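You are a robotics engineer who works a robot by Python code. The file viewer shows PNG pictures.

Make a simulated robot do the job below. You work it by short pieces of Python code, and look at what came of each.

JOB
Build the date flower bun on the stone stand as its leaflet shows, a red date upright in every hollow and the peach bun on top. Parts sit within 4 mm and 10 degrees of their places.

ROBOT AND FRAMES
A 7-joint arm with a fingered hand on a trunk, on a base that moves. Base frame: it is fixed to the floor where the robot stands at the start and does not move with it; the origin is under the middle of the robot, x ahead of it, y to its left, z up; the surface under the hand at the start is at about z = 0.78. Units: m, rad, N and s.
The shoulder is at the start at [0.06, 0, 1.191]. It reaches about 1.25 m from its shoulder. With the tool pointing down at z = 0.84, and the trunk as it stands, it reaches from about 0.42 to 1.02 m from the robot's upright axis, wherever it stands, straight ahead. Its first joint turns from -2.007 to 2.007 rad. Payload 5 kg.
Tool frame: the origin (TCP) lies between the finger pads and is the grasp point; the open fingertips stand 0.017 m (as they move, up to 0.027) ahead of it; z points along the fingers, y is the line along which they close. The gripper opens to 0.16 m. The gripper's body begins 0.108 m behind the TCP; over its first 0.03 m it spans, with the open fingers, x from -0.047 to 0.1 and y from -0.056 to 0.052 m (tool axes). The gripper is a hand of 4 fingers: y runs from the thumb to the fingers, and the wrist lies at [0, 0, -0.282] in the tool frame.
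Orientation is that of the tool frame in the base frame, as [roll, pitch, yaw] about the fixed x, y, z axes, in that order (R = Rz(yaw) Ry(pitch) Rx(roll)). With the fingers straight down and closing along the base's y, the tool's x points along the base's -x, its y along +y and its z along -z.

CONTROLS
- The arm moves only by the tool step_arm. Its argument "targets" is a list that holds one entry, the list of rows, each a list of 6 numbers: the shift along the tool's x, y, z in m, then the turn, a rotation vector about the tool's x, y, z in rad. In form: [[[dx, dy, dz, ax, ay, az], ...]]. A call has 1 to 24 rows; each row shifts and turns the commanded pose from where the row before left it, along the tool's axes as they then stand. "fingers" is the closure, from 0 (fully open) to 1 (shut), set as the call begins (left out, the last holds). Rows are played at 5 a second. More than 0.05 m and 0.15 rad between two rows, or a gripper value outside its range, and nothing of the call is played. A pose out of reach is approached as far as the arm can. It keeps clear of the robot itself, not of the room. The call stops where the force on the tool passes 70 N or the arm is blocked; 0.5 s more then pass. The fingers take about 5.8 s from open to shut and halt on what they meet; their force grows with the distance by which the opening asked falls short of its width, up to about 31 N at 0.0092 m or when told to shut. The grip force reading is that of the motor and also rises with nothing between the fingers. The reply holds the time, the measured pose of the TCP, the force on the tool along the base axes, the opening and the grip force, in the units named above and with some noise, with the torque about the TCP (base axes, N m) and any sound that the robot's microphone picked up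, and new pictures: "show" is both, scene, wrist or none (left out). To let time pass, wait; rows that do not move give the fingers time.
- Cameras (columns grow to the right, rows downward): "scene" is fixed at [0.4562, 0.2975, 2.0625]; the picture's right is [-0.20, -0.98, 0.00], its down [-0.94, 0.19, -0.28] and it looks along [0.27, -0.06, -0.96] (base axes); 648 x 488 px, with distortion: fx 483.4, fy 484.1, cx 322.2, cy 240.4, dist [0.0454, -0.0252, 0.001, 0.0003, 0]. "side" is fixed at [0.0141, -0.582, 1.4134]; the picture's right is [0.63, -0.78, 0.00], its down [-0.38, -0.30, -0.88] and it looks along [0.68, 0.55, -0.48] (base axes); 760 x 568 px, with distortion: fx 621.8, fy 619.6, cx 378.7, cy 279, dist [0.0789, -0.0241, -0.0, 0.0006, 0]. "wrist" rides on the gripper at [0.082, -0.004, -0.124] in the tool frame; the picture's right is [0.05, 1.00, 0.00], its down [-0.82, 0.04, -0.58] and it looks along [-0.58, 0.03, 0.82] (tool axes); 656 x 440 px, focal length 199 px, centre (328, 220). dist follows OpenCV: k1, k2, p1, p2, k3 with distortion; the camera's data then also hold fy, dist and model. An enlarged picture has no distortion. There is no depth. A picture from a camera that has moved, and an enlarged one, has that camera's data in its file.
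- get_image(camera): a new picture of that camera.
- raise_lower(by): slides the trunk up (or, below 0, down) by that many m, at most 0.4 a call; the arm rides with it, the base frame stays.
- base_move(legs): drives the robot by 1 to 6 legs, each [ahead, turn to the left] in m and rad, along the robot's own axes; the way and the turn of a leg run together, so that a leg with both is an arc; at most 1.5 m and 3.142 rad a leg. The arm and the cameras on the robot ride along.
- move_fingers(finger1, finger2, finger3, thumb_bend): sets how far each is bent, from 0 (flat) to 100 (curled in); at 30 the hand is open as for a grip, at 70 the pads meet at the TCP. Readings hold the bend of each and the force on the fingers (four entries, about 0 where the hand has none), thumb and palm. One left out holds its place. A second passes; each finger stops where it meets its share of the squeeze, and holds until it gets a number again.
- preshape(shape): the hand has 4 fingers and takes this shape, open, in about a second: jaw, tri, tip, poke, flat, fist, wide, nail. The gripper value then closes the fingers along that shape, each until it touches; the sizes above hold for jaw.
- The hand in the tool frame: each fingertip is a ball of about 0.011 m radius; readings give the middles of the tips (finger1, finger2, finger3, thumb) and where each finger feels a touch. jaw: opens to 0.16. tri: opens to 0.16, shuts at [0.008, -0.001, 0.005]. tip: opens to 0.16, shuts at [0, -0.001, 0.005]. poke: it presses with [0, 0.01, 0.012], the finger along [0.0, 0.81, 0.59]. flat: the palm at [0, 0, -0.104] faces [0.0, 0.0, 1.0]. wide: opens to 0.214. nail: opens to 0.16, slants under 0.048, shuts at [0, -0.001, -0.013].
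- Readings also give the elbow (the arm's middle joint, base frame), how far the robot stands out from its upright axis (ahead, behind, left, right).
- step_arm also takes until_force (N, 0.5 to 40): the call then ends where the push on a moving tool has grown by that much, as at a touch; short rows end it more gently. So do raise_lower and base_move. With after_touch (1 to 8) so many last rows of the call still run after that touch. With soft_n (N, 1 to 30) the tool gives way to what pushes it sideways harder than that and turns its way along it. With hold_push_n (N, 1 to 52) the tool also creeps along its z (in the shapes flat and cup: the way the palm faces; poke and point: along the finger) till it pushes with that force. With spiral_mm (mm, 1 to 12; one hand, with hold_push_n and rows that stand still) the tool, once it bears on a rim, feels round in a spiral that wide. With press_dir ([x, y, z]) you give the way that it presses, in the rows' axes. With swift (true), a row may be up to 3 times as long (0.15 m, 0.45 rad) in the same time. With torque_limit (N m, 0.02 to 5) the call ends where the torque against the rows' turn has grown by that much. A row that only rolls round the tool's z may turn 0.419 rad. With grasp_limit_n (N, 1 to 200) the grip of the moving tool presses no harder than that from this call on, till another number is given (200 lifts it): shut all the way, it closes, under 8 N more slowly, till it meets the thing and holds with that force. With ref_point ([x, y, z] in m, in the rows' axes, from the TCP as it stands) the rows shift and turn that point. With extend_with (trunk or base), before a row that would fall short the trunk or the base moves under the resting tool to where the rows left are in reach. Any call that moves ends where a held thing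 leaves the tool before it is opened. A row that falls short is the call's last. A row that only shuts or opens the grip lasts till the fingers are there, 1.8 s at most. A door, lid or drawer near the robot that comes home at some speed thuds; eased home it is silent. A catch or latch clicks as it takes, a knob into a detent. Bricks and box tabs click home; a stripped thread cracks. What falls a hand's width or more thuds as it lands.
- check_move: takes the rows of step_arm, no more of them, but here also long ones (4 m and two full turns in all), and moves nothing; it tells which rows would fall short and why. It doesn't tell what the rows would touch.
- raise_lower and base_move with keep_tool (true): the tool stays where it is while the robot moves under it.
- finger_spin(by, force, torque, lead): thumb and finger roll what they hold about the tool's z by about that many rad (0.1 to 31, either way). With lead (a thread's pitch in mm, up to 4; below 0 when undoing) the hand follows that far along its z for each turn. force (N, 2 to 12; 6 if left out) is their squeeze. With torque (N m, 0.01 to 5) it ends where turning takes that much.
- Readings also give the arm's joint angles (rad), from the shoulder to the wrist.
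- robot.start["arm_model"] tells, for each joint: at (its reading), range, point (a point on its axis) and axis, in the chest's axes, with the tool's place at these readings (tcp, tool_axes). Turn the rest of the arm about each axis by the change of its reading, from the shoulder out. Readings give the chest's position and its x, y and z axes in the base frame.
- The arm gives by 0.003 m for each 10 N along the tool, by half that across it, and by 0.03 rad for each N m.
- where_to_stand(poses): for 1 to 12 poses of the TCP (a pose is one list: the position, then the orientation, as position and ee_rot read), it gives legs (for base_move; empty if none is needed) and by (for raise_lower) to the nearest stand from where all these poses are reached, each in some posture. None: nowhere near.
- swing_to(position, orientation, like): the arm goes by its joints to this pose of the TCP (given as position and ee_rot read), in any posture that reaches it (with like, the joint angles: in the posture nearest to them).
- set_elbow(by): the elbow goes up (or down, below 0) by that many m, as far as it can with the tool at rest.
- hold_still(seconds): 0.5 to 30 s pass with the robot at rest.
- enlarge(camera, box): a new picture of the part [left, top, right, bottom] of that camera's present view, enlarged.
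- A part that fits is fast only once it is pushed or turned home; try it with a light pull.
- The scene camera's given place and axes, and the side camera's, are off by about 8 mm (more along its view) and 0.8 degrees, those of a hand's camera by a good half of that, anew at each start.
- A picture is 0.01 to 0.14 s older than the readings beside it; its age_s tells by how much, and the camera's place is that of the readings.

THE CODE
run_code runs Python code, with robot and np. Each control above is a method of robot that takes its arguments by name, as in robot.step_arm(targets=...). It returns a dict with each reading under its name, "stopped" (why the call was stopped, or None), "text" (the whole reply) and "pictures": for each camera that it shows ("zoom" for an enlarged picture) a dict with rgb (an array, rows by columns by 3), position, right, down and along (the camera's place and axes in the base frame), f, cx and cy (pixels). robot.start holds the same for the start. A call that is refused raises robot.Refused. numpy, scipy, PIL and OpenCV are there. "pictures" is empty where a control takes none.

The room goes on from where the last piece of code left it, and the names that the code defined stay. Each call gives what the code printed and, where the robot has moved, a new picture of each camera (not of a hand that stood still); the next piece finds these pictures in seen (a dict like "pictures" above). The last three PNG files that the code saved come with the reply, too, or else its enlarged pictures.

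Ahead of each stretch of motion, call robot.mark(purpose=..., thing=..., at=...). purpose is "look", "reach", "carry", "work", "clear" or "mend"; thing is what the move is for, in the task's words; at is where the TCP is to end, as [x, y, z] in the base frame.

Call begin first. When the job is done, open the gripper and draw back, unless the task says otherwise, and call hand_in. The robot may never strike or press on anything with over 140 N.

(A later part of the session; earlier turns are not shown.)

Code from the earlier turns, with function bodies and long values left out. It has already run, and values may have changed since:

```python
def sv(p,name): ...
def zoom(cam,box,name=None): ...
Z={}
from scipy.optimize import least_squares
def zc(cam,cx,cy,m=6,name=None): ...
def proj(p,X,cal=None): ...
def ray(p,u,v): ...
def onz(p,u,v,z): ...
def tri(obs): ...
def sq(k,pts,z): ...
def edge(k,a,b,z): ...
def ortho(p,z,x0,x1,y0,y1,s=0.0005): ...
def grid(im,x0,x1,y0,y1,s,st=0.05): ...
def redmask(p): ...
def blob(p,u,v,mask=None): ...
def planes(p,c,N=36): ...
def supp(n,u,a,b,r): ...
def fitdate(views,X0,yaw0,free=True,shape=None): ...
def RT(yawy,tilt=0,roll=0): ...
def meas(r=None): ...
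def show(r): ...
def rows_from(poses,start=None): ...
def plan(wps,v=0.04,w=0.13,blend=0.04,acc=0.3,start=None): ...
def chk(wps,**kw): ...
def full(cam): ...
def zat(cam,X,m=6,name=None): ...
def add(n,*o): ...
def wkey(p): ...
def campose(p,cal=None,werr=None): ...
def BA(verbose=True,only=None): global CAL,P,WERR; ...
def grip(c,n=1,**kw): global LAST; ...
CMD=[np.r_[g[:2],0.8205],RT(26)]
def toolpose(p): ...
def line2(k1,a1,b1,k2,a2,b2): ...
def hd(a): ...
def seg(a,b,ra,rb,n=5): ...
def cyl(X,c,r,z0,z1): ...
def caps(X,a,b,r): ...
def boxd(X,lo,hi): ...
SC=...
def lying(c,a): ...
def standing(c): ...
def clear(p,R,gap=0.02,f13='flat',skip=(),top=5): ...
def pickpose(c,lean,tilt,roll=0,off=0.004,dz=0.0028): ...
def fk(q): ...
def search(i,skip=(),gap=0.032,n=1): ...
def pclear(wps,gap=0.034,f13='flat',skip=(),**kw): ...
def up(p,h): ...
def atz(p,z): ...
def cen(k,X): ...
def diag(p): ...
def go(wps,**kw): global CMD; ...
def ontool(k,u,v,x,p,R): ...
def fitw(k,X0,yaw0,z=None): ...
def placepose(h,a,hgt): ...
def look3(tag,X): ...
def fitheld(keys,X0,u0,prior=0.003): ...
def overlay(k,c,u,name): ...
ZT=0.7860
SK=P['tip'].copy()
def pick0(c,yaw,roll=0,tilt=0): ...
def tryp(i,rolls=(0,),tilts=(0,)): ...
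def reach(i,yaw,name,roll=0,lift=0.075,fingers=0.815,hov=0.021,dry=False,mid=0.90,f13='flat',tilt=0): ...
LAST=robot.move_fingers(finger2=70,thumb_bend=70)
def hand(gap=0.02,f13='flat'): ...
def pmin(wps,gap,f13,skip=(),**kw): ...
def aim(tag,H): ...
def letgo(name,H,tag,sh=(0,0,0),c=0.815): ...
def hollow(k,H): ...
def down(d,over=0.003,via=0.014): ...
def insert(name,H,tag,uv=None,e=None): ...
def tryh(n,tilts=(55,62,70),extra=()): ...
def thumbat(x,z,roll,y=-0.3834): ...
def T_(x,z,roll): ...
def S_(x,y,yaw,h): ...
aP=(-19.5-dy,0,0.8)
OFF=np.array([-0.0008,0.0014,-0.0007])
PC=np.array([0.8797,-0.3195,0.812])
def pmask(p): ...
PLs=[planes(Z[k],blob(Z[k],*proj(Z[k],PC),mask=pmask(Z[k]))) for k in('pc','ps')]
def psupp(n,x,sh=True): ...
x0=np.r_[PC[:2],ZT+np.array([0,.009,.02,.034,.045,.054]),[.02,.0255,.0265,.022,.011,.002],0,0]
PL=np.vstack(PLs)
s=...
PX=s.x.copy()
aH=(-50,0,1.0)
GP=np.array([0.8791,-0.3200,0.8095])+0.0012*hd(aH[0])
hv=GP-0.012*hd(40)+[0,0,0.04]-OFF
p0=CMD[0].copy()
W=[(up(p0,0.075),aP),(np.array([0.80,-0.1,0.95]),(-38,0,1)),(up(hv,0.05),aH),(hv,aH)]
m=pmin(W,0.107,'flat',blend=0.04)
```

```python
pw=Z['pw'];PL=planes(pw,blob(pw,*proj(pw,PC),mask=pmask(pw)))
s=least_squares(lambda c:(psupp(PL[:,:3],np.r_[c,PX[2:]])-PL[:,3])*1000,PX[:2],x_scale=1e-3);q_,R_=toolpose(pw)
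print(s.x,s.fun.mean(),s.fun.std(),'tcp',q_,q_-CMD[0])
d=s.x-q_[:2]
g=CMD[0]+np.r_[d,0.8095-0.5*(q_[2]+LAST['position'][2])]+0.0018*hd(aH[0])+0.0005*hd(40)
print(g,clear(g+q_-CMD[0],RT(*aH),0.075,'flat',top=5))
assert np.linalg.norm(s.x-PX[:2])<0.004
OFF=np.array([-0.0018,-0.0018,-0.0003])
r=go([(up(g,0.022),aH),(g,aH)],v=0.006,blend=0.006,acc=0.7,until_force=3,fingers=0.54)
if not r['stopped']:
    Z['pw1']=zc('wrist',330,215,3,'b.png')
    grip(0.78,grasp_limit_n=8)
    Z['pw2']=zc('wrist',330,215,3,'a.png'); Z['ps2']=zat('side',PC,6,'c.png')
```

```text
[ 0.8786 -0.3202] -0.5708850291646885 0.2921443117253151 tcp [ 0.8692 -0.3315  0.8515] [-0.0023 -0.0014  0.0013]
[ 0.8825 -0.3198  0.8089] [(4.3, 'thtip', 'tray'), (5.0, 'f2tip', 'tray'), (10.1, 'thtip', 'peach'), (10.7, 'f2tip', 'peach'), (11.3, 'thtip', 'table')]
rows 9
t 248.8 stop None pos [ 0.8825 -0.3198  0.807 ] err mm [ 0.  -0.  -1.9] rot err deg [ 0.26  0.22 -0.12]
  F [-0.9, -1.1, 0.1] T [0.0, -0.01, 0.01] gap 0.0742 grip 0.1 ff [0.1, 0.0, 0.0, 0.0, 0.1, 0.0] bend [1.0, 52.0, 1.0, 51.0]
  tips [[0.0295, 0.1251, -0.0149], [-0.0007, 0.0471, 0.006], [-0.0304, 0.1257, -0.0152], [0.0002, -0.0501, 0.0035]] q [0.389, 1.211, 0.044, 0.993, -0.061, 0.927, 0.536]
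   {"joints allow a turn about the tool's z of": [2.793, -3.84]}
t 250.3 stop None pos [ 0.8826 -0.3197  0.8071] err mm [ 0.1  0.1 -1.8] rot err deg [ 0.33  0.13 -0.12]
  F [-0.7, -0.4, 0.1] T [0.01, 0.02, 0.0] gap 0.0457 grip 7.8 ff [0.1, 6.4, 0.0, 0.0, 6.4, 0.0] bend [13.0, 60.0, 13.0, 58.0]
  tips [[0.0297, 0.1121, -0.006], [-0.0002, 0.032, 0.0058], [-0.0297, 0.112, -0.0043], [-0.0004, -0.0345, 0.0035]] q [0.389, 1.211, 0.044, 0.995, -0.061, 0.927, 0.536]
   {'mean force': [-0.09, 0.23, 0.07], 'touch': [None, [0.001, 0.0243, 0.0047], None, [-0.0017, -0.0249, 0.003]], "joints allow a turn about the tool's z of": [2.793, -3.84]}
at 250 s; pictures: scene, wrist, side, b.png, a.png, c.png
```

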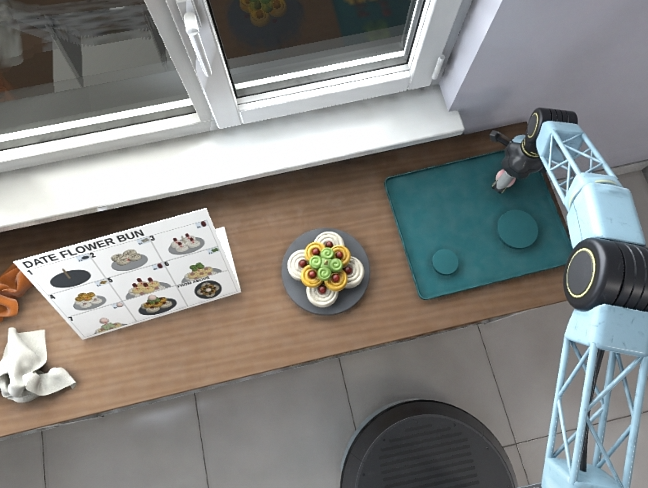

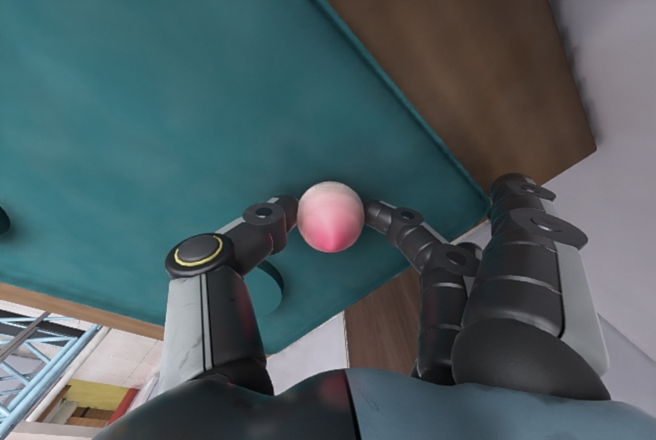

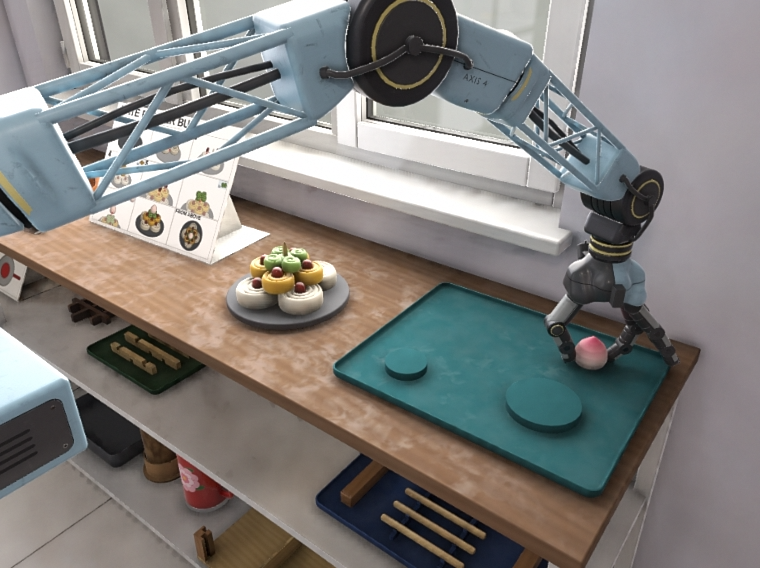

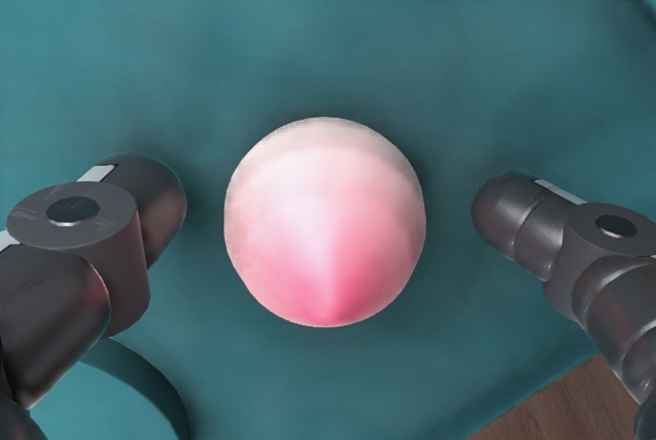

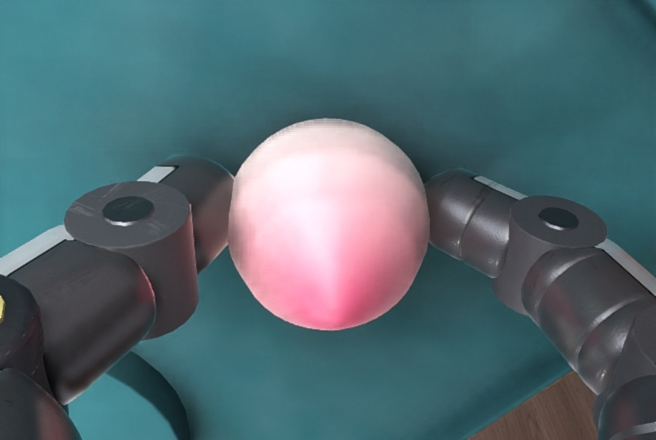

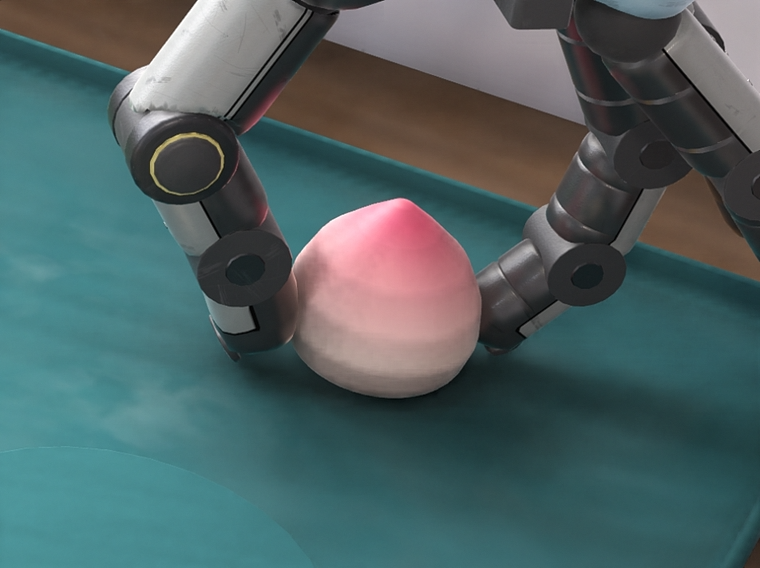

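```python
def pmask2(p):
    a=np.asarray(p['rgb']).astype(float); return (a[...,0]>0.95*a[...,1])&(a[...,0]>135)
pw=Z['pw2'];PL=planes(pw,blob(pw,330,220,mask=pmask2(pw)))
s=least_squares(lambda c:(psupp(PL[:,:3],np.r_[c,PX[2:]])-PL[:,3])*1000,PX[:2],x_scale=1e-3,loss='soft_l1',f_scale=.3);q_,R_=toolpose(pw)
PT=R_.T@(np.r_[s.x,ZT]-q_);print(s.x,s.fun.mean(),s.fun.std(),PT)
assert abs(PT[0])<0.004 and abs(PT[1])<0.004
aQ=(-50,0,1.0); OFF=np.array([0.0005,0.001,-0.0007])
tp=np.r_[SK[:2],0.9042+0.010]-RT(*aQ)@PT-OFF
p0=CMD[0].copy(); SC.pop('peach')
W=[(p0+[-0.003,0.002,0.06],aH),(np.array([0.81,-0.13,0.95]),aH),(up(tp,0.022),aQ),(tp,aQ)]
m=pmin(W,0.047,'10',skip=('tray','table'),blend=0.03); chk(W,blend=0.03); print(tp)
assert m>8
robot.mark(purpose='carry',thing='peach bun',at=(tp-[0,0,0.038]).tolist())
r=go(W,v=0.035,w=0.1,blend=0.03,acc=0.17)
Z['pw3']=zc('wrist',330,215,3,'a.png'); Z['ps3']=zat('side',np.r_[SK[:2],0.915],6,'b.png'); Z['pc3']=zat('scene',np.r_[SK[:2],0.92],6,'c.png')
```

```text
[ 0.8776 -0.3202] -0.02172016684217632 0.5888423487920851 [-0.0034 -0.0014  0.0212]
[(29.7, 'f2tip', 'skewer'), (30.4, 'thtip', 'skewer'), (39.4, 'thtip', 'green2'), (39.6, 'f2tip', 'green2'), (41.0, 'f2', 'skewer'), (41.0, 'th', 'skewer')]
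19 every row is in reach
fingertips at the last pose, as now bent (base frame): [[0.817, 0.162, 0.941], [0.743, 0.203, 0.93], [0.771, 0.123, 0.941], [0.699, 0.255, 0.931]]
[0.7222 0.2284 0.9361]
rows 24
t 255.7 stop None pos [0.7206 0.2295 0.9344] err mm [-1.6  1.1 -1.7] rot err deg [ 0.13  0.19 -0.06]
  F [-0.5, -0.3, -0.8] T [0.01, 0.0, 0.03] gap 0.0457 grip 8.0 ff [0.0, 6.3, 0.0, 0.0, 6.3, 0.1] bend [27.0, 60.0, 27.0, 58.0]
  tips [[0.03, 0.0939, 0.0034], [-0.0002, 0.032, 0.0058], [-0.0301, 0.0942, 0.0036], [-0.0004, -0.0345, 0.0035]] q [-0.312, 0.726, 0.035, 1.698, -0.054, 0.714, 1.255]
   {'touch': [None, [0.0008, 0.0238, 0.005], None, [-0.0015, -0.024, 0.0036]], "joints allow a turn about the tool's z of": [2.618, -5.061]}
at 256 s; pictures: scene, wrist, side, a.png, b.png, c.png
```

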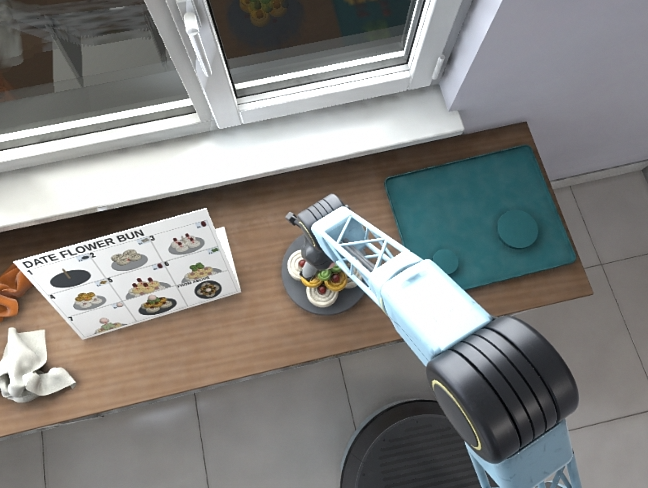

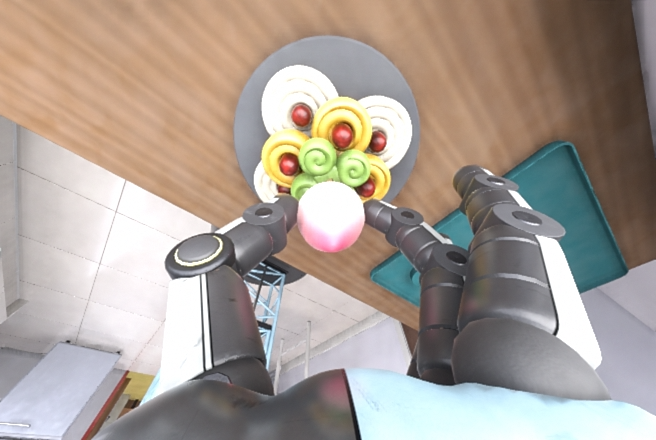

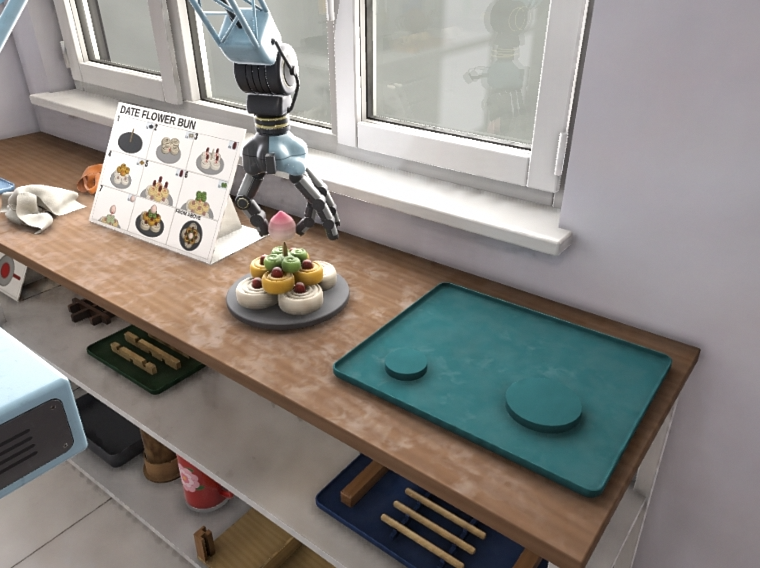

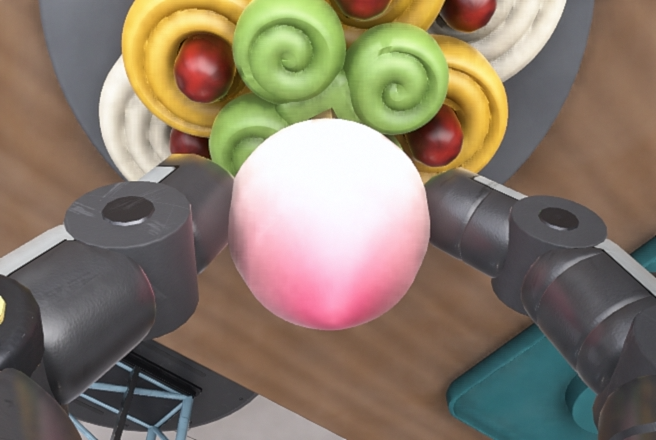

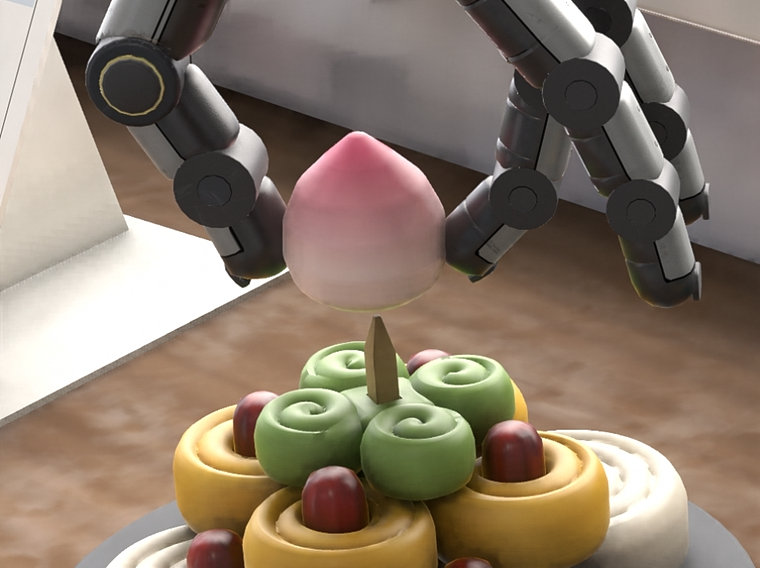

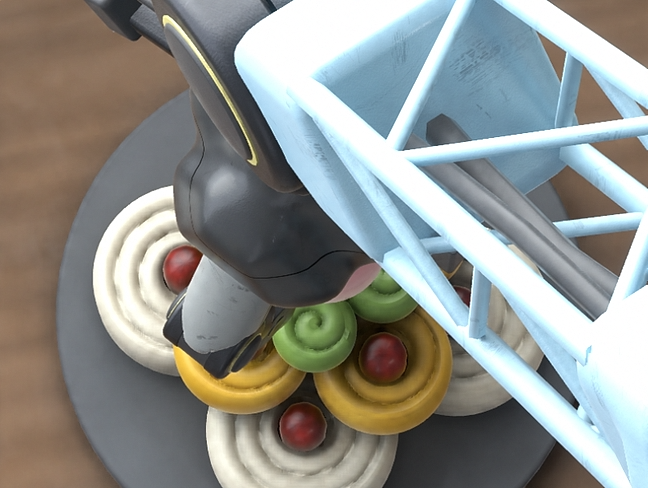

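```python
def ext(p,l,t,r_,b):
    return planes(p,np.array([[l+.5,(t+b)/2],[r_-.5,(t+b)/2],[(l+r_)/2,t+.5],[(l+r_)/2,b-.5]]),N=4)
def pfit(PL,z0):
    f=lambda c:(psupp(PL[:,:3],np.r_[c[:2],PX[2:]],False)+PL[:,2]*(c[2]-ZT)-PL[:,3])*1000
    s=least_squares(f,[SK[0],SK[1],z0],x_scale=1e-3);print(s.x,'off',np.round((s.x[:2]-SK[:2])*1000,1),np.round(s.fun,2));return s.x
X=pfit(np.vstack([ext(Z['ps3'],283,131,445,311),ext(Z['pw3'],229,118.5,429,330)]),0.914)
q_,R_=toolpose(Z['pw3']);print(q_,LAST['position'],q_+R_@PT,'PT now',R_.T@(X-q_))
print('skewer tip in side',proj(Z['ps3'],np.r_[SK[:2],0.9042]))
# where the wrist view puts the green tier and skewer
for k,(u,v) in zip((1,0),[(288.5,48),(397.5,79)]):
    T=np.r_[SK[:2],0.868]+0.026*hd(-19.5+90*k); print(proj(Z['pw3'],T),(u,v),onz(Z['pw3'],u,v,0.868)-T)
print('gw5 check');
for k,(u,v) in zip((1,0,2),[(329,116.5),(405.5,196),(236,188)]):
    T=np.r_[SK[:2],0.868]+0.026*hd(-19.5+90*k); print(onz(Z['gw5'],u,v,0.868)-T)
```

```text
[0.7174 0.2279 0.9144] off [-2.  -0.2] [ 1.51  0.33  0.5   0.22  0.17 -0.12  1.18 -0.21]
[0.7208 0.2292 0.9356] [0.7206, 0.2295, 0.9344] [0.7174 0.2279 0.9144] PT now [-0.0035 -0.0014  0.0212]
skewer tip in side [377.6774 315.5195]
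[286.9205  47.7831] (288.5, 48) [ 0.0003 -0.0004  0.    ]
[392.819   79.2437] (397.5, 79) [ 0.0011 -0.0011  0.    ]
gw5 check
[0.0021 0.0005 0.    ]
[0.0027 0.0002 0.    ]
[0.0003 0.0016 0.    ]
at 256 s; pictures: none, as the robot has not moved
```

```python
OFF=np.array([-0.0015,0.001,-0.0011])
g=CMD[0]+[0.0021,0.0,-0.0385]
robot.mark(purpose='carry',thing='peach bun',at=g.tolist())
r=go([(atz(g,CMD[0][2]-0.006),aQ),(up(g,-0.003),aQ)],v=0.005,blend=0.002,acc=0.6,until_force=3)
print('left',CMD[0][2]-g[2])
Z['pw4']=zc('wrist',330,215,3,'a.png'); Z['ps4']=zat('side',np.r_[SK[:2],0.89],6,'b.png')
```

```text
time_s: 258.3
position: [0.7234, 0.229, 0.8989]
ee_rot: [3.128, 0.001, 0.697]
wrist_force: [-0.8, -1.0, 0.1]
wrist_torque: [-0.01, -0.02, -0.01]
finger_gap: 0.0457
grip_force: 8.0
shape: tip
bend: [27.0, 60.0, 27.0, 58.0]
finger forces: [0.1, 7.9, 0.1, 0.0, 7.3, 0.0]
fingertips: [[0.03, 0.0939, 0.0034], [0.0001, 0.031, 0.0067], [-0.0301, 0.0942, 0.0036], [-0.0004, -0.0345, 0.0035]]
touch: [-, [0.0008, 0.0227, 0.0047], -, [-0.0018, -0.0242, 0.0036]]
joint angles: [-0.318, 0.778, 0.028, 1.696, -0.052, 0.663, 1.253]
elbow: [0.4245, 0.1204, 1.5173]
joints allow a turn about the tool's z of: [2.618, -5.061]
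trunk travel left (down, up): [-0.546, 0.444]
robot x, y, heading: [0.0004, -0.0018, -0.003]
stands out: [0.823, 0.31, 0.35, 0.35]
chest position: [-0.0003, -0.0003, 1.1909]
chest axes: [[1.0, 0.0, -0.0001], [0.0, 1.0, -0.0001], [0.0001, 0.0001, 1.0]]
stopped in row 10: the force on the tool changed by as much as was asked; the commanded pose now lies on the row's line, as far along as the tool got
left 0.0024257775440558182
at 258 s; pictures: scene, wrist, side, a.png, b.png
```

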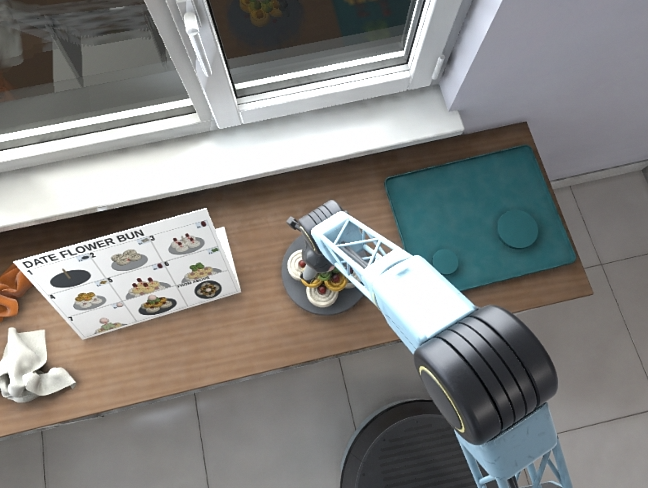

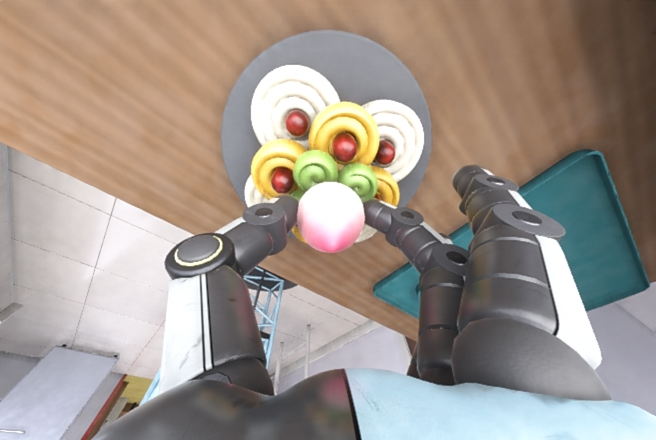

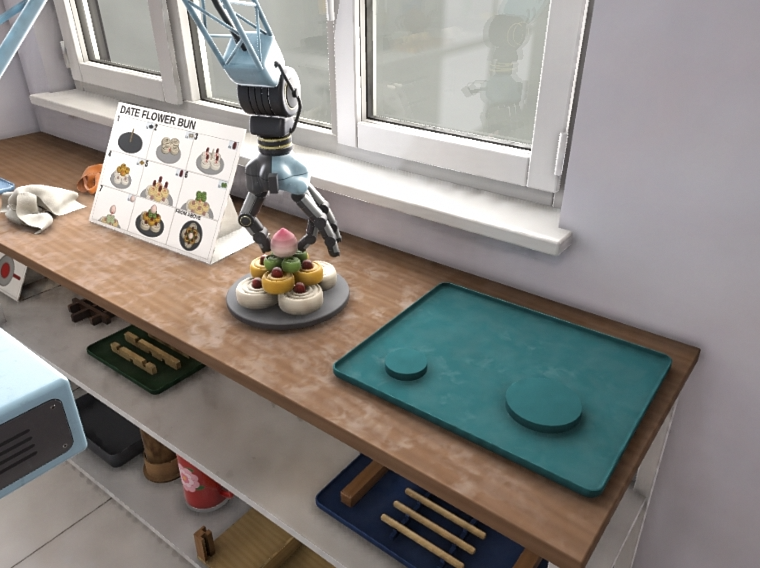

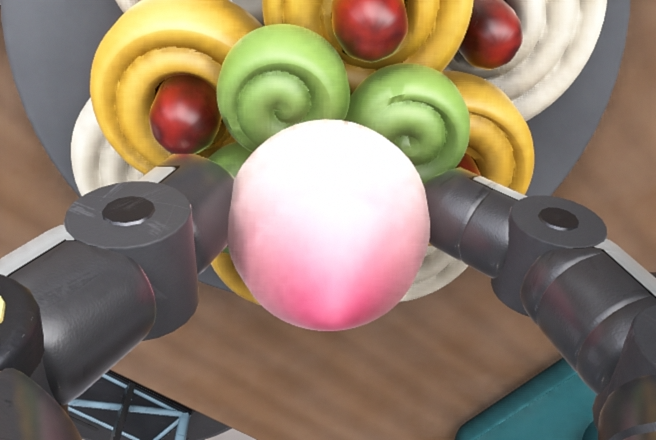

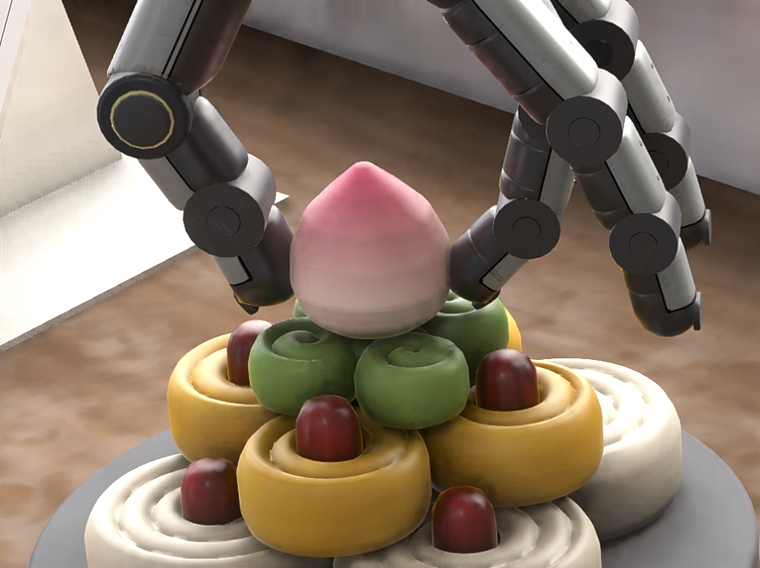

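```python
X=pfit(np.vstack([ext(Z['ps4'],290,161.5,450,339),ext(Z['pw4'],229,119.5,429.5,331)]),0.878)
print('tip',onz(Z['ps4'],364,164,X[2]+0.054)-np.r_[SK[:2],0])
# heights of green lobe tops (spiral centres), wrist before release and side
for w_,s_ in [((241,200),(307,281)),((403,208),(450,240)),((330,129),(345,232))]:
    print(tri([('gw4',)+w_,('gs4',)+s_]))
for w_,s_ in [((221,197),(292,235)),((421,208),(446,196)),((330,100),(337,186)),((316,278),(399,246))]:
    print(tri([('gw3',)+w_,('gs3',)+s_])-[0,0,0.9297])
```

```text
[0.7195 0.228  0.8789] off [ 0.1 -0.1] [ 1.8   0.18 -0.02  0.01 -0.11  0.13  1.71 -0.08]
tip [-0.0016 -0.0014  0.9329]
[0.6982 0.2384 0.8769]
[0.7451 0.2219 0.8784]
[0.7298 0.2537 0.8777]
[0.6957 0.2385 0.0016]
[0.7432 0.2207 0.0029]
[0.7288 0.2551 0.0021]
[0.7107 0.2066 0.0017]
at 258 s; pictures: none, as the robot has not moved
```

```python
robot.mark(purpose='clear',thing='peach bun',at=CMD[0].tolist())
grip(0.53)
Z['pw5']=zc('wrist',330,215,3,'a.png'); Z['ps5']=zat('side',np.r_[SK[:2],0.89],6,'b.png')
```

```text
t 260.0 stop None pos [0.7235 0.2292 0.8987] err mm [-0.8  0.8 -1.3] rot err deg [ 0.21  0.1  -0.06]
  F [0.1, 0.6, -0.3] T [0.0, -0.01, 0.0] gap 0.0745 grip 0.0 ff [0.0, 0.1, 0.1, 0.0, 0.1, 0.0] bend [3.0, 51.0, 3.0, 51.0]
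  tips [[0.03, 0.1213, -0.0111], [-0.0003, 0.0485, 0.0063], [-0.0302, 0.1231, -0.0144], [-0.0006, -0.0501, 0.0036]] q [-0.316, 0.778, 0.028, 1.695, -0.052, 0.663, 1.253]
   {'mean force': [0.12, -0.38, 0.3], "joints allow a turn about the tool's z of": [2.618, -5.061]}
at 260 s; pictures: scene, wrist, side, a.png, b.png
```

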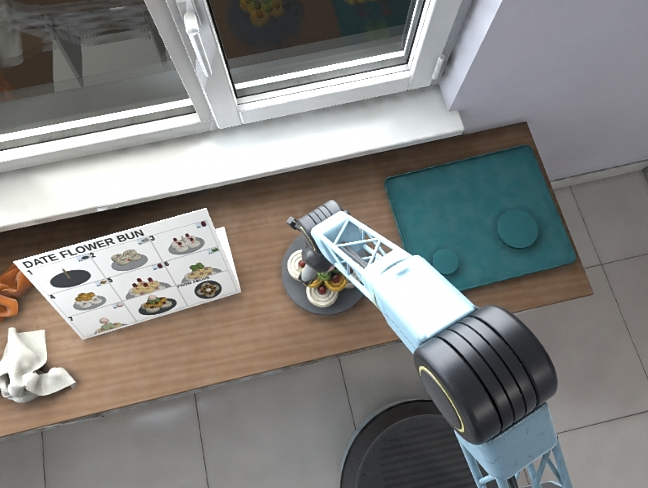

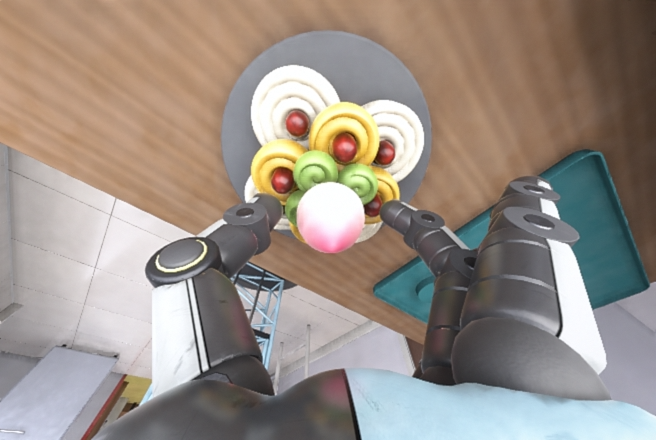

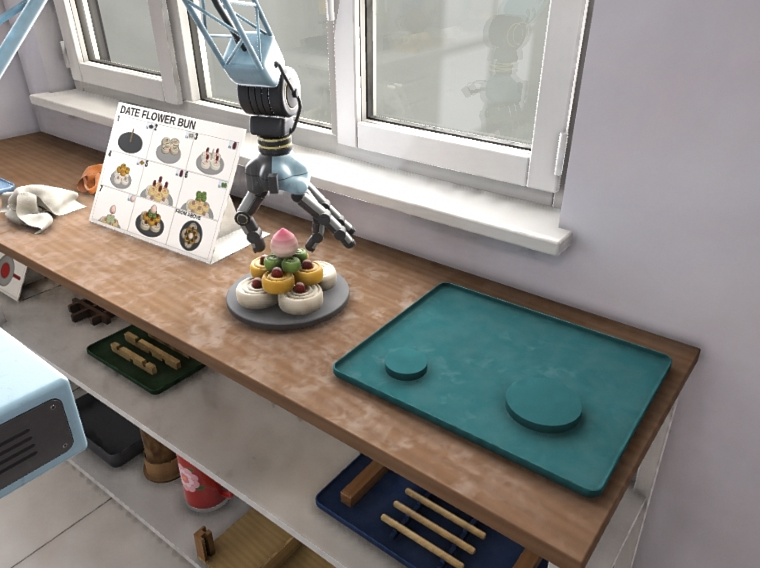

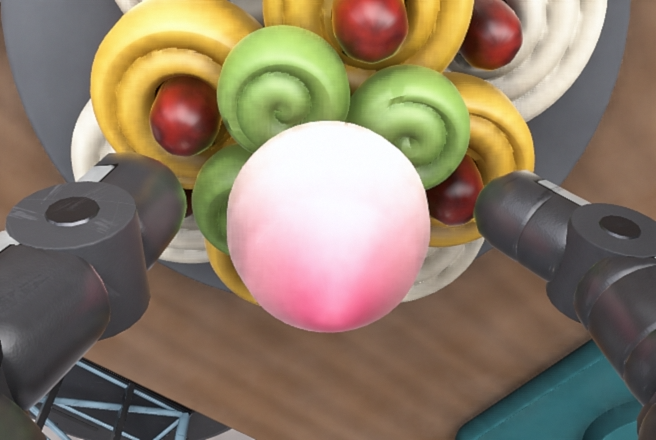

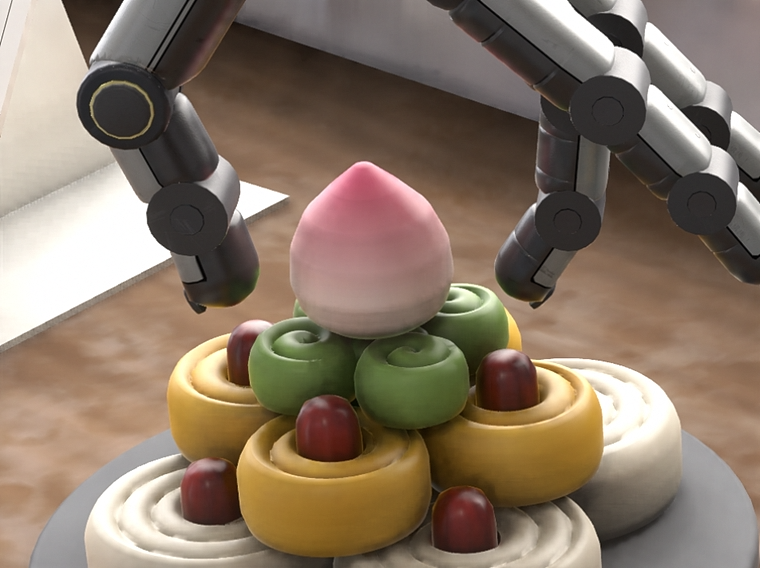

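```python
SC['peach2']=lambda X:caps(X,np.r_[SK[:2],0.895],np.r_[SK[:2],0.908],0.0265)
p0=CMD[0].copy(); E=np.array([0.69,0.0,1.04])
W=[(up(p0,0.11),aQ),(E,aQ)]
m=pmin(W,0.075,'flat',blend=0.04); chk(W); assert m>6
robot.mark(purpose='clear',thing='date flower bun',at=E.tolist())
r=go(W,v=0.035,w=0.1,blend=0.04,acc=0.2,fingers=0.0)
B=np.r_[SK[:2],0.86]
Z['fc']=zat('scene',B,5,'a.png'); Z['fs']=zat('side',B,5,'b.png'); Z['fw']=zat('wrist',B,2.2,'c.png')
```

```text
[(15.7, 'thtip', 'peach2'), (18.3, 'f2tip', 'peach2'), (23.6, 'th', 'peach2'), (27.3, 'f2', 'peach2'), (41.8, 'thtip', 'skewer'), (41.9, 'thtip', 'green2')]
11 every row is in reach
fingertips at the last pose, as now bent (base frame): [[0.79, -0.074, 1.052], [0.721, -0.037, 1.033], [0.746, -0.114, 1.054], [0.658, 0.038, 1.033]]
rows 14
t 263.2 stop None pos [ 0.6902 -0.0002  1.0405] err mm [ 0.2 -0.2  0.5] rot err deg [ 0.18  0.3  -0.18]
  F [-0.8, -0.7, -1.1] T [0.03, 0.0, 0.0] gap 0.1598 grip 0.1 ff [0.1, 0.0, 0.1, 0.0, 0.1, 0.1] bend [1.0, 30.0, 1.0, 30.0]
  tips [[0.0303, 0.1247, -0.0145], [0.0002, 0.0911, 0.0056], [-0.0294, 0.1251, -0.0146], [-0.0001, -0.0932, 0.0036]] q [-0.009, 0.48, -0.007, 1.869, -0.009, 0.784, 0.883]
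   {"joints allow a turn about the tool's z of": [2.967, -4.712]}
at 263 s; pictures: scene, wrist, side, a.png, b.png, c.png
```

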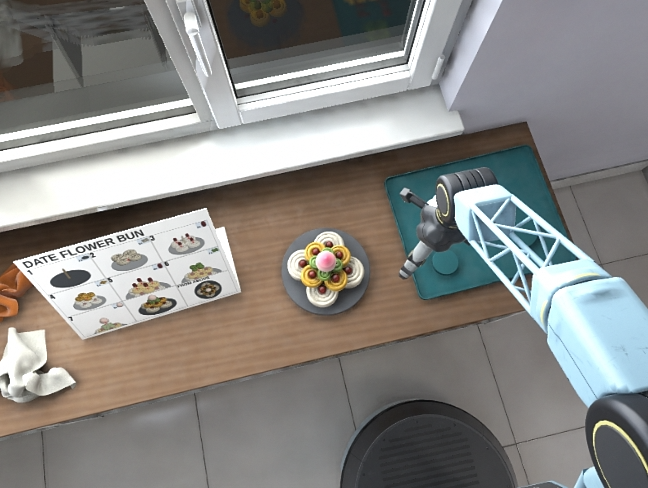

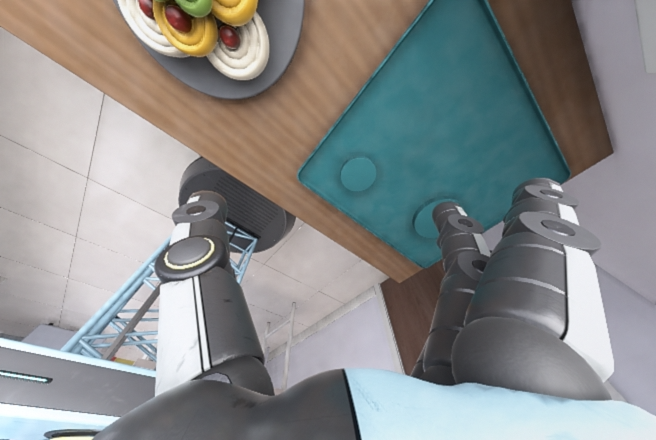

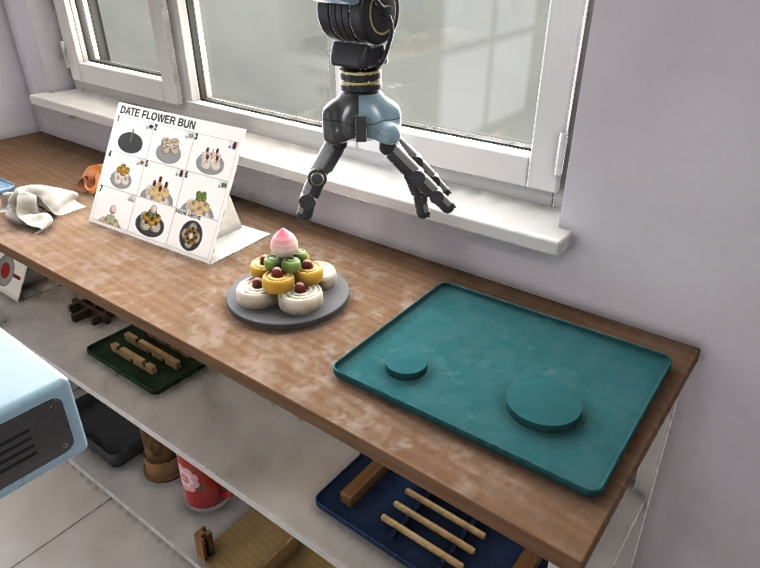

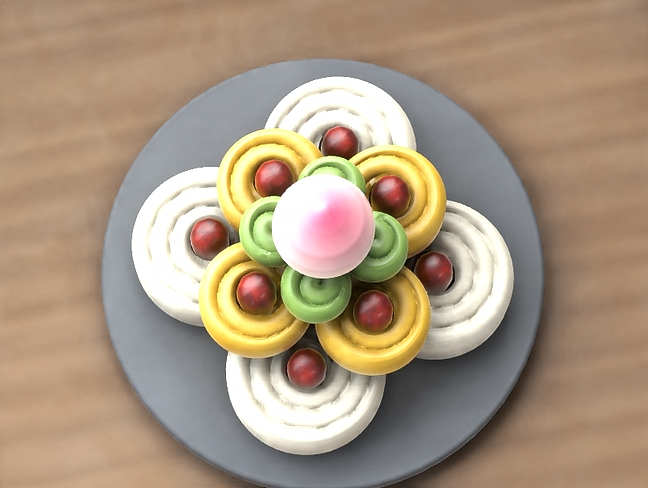

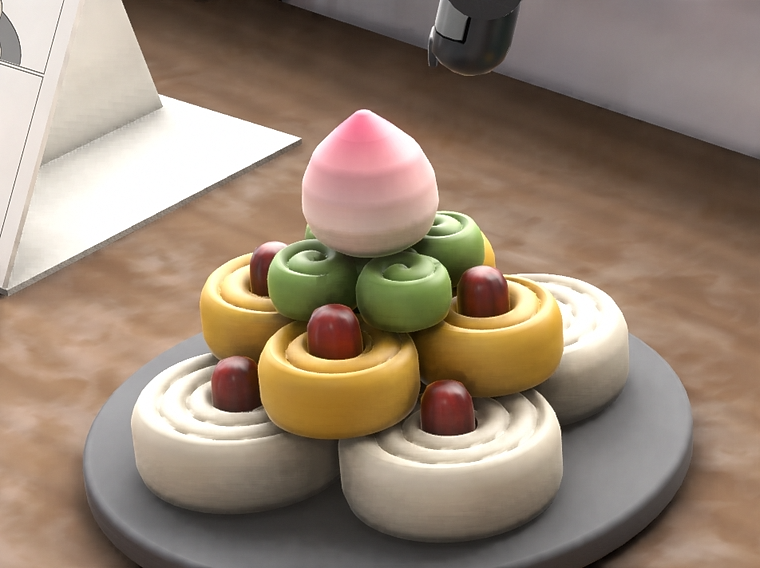

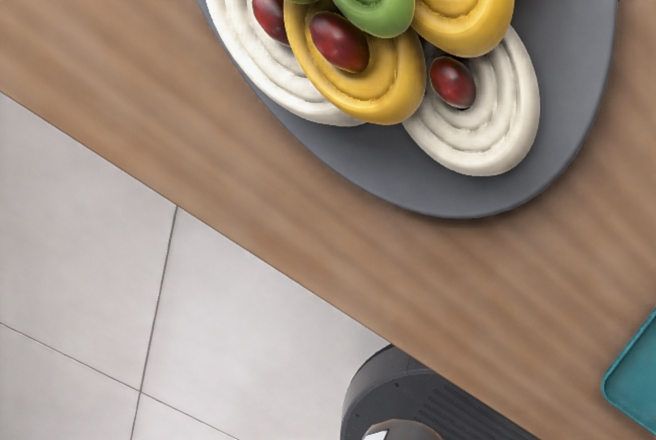

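```python
Z['fc']=zat('scene',np.r_[SK[:2],0.85],8,'a.png'); Z['fs']=zat('side',np.r_[SK[:2],0.86],6,'b.png')
p=Z['fc'];a_=np.asarray(p['rgb']).astype(float)
m=(a_[...,0]>1.45*a_[...,1])&(a_[...,1]<1.5*a_[...,2]+8)&(a_[...,0]>35)
for nm,z,rad,a0 in(('white',0.8345,0.0555,-19.7),('yellow',0.8635,0.0425,25.5)):
    for k in range(4):
        T=np.r_[SK[:2],z]+rad*hd(a0+90*k); b=blob(p,*proj(p,T),mask=m)
        if b is None: print(nm,k,'none');continue
        c=onz(p,*(b.min(0)+b.max(0))/2,z)-np.r_[SK[:2],z]
        print(nm,k,'r %.1f ang %.1f'%(np.hypot(*c[:2])*1000,np.degrees(np.arctan2(c[1],c[0]))),'box',b.max(0)-b.min(0))
s0=np.asarray(robot.start['pictures']['scene']['rgb']);s1=np.asarray(robot.get_image(camera='scene')['pictures']['scene']['rgb'])
from PIL import Image
Image.fromarray(np.hstack([s0,s1]).astype(np.uint8)).save('c.png')
```

```text
white 0 none
white 1 none
white 2 r 61.1 ang 159.4 box [64. 59.]
white 3 r 61.0 ang -109.3 box [46. 56.]
yellow 0 r 43.0 ang 26.4 box [56. 55.]
yellow 1 r 44.1 ang 113.9 box [53. 54.]
yellow 2 r 43.6 ang -155.1 box [57. 53.]
yellow 3 r 43.8 ang -64.1 box [53. 51.]
at 263 s; pictures: a.png, b.png, c.png
```

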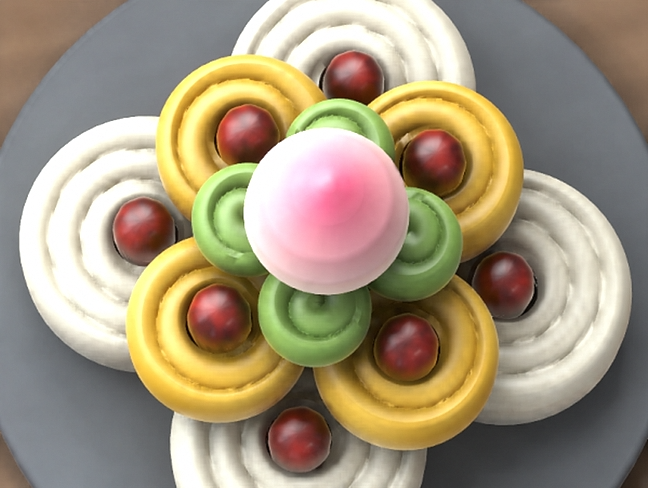

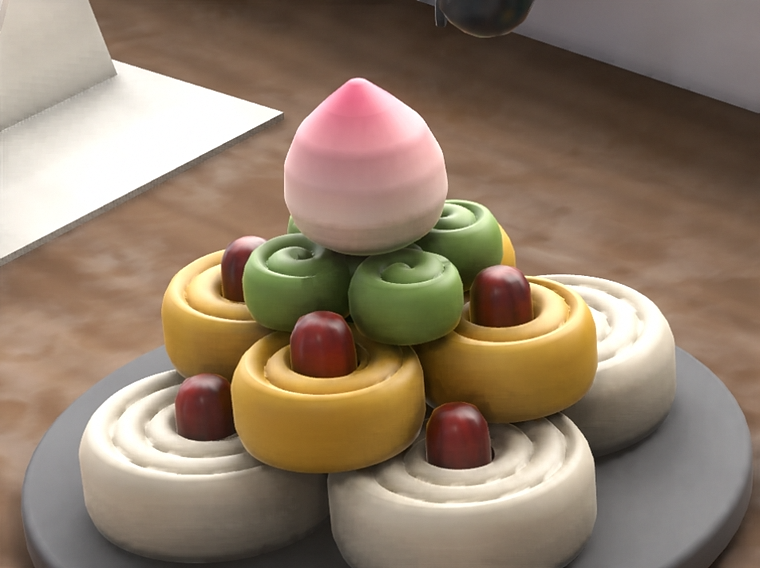

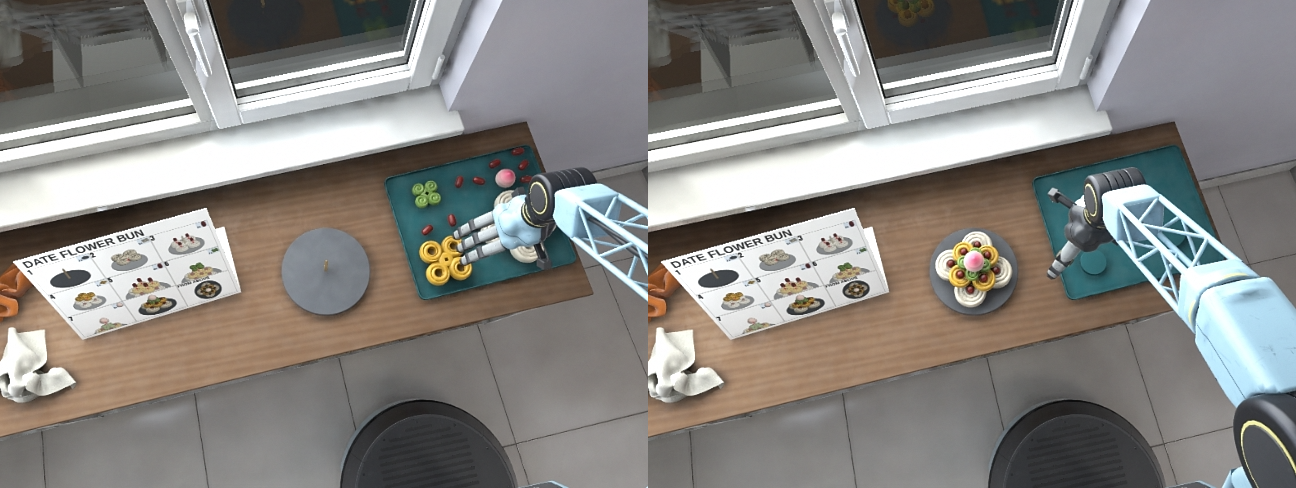

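```python
for (u,v),(hu,hv_) in [((354,77),(352,83)),((143.5,230),(145,235)),((299.5,439),(299,443)),((504,283),(506,288))]:
    c=onz(p,u,v,0.8345);h=onz(p,hu,hv_,0.827)
    d=c[:2]-SK[:2];print('r %.1f ang %.1f'%(np.hypot(*d)*1000,np.degrees(np.arctan2(d[1],d[0]))),'date-hollow mm',np.round((c-h)[:2]*1000,1))
```

```text
r 61.5 ang -19.8 date-hollow mm [-0.1 -0.5]
r 60.8 ang 70.6 date-hollow mm [-0.   0.2]
r 61.3 ang 160.4 date-hollow mm [-0.  -0.1]
r 58.6 ang -110.1 date-hollow mm [0.3 1. ]
at 263 s; pictures: none, as the robot has not moved
```

Request:
hand_in()

```text
Handed in.
```

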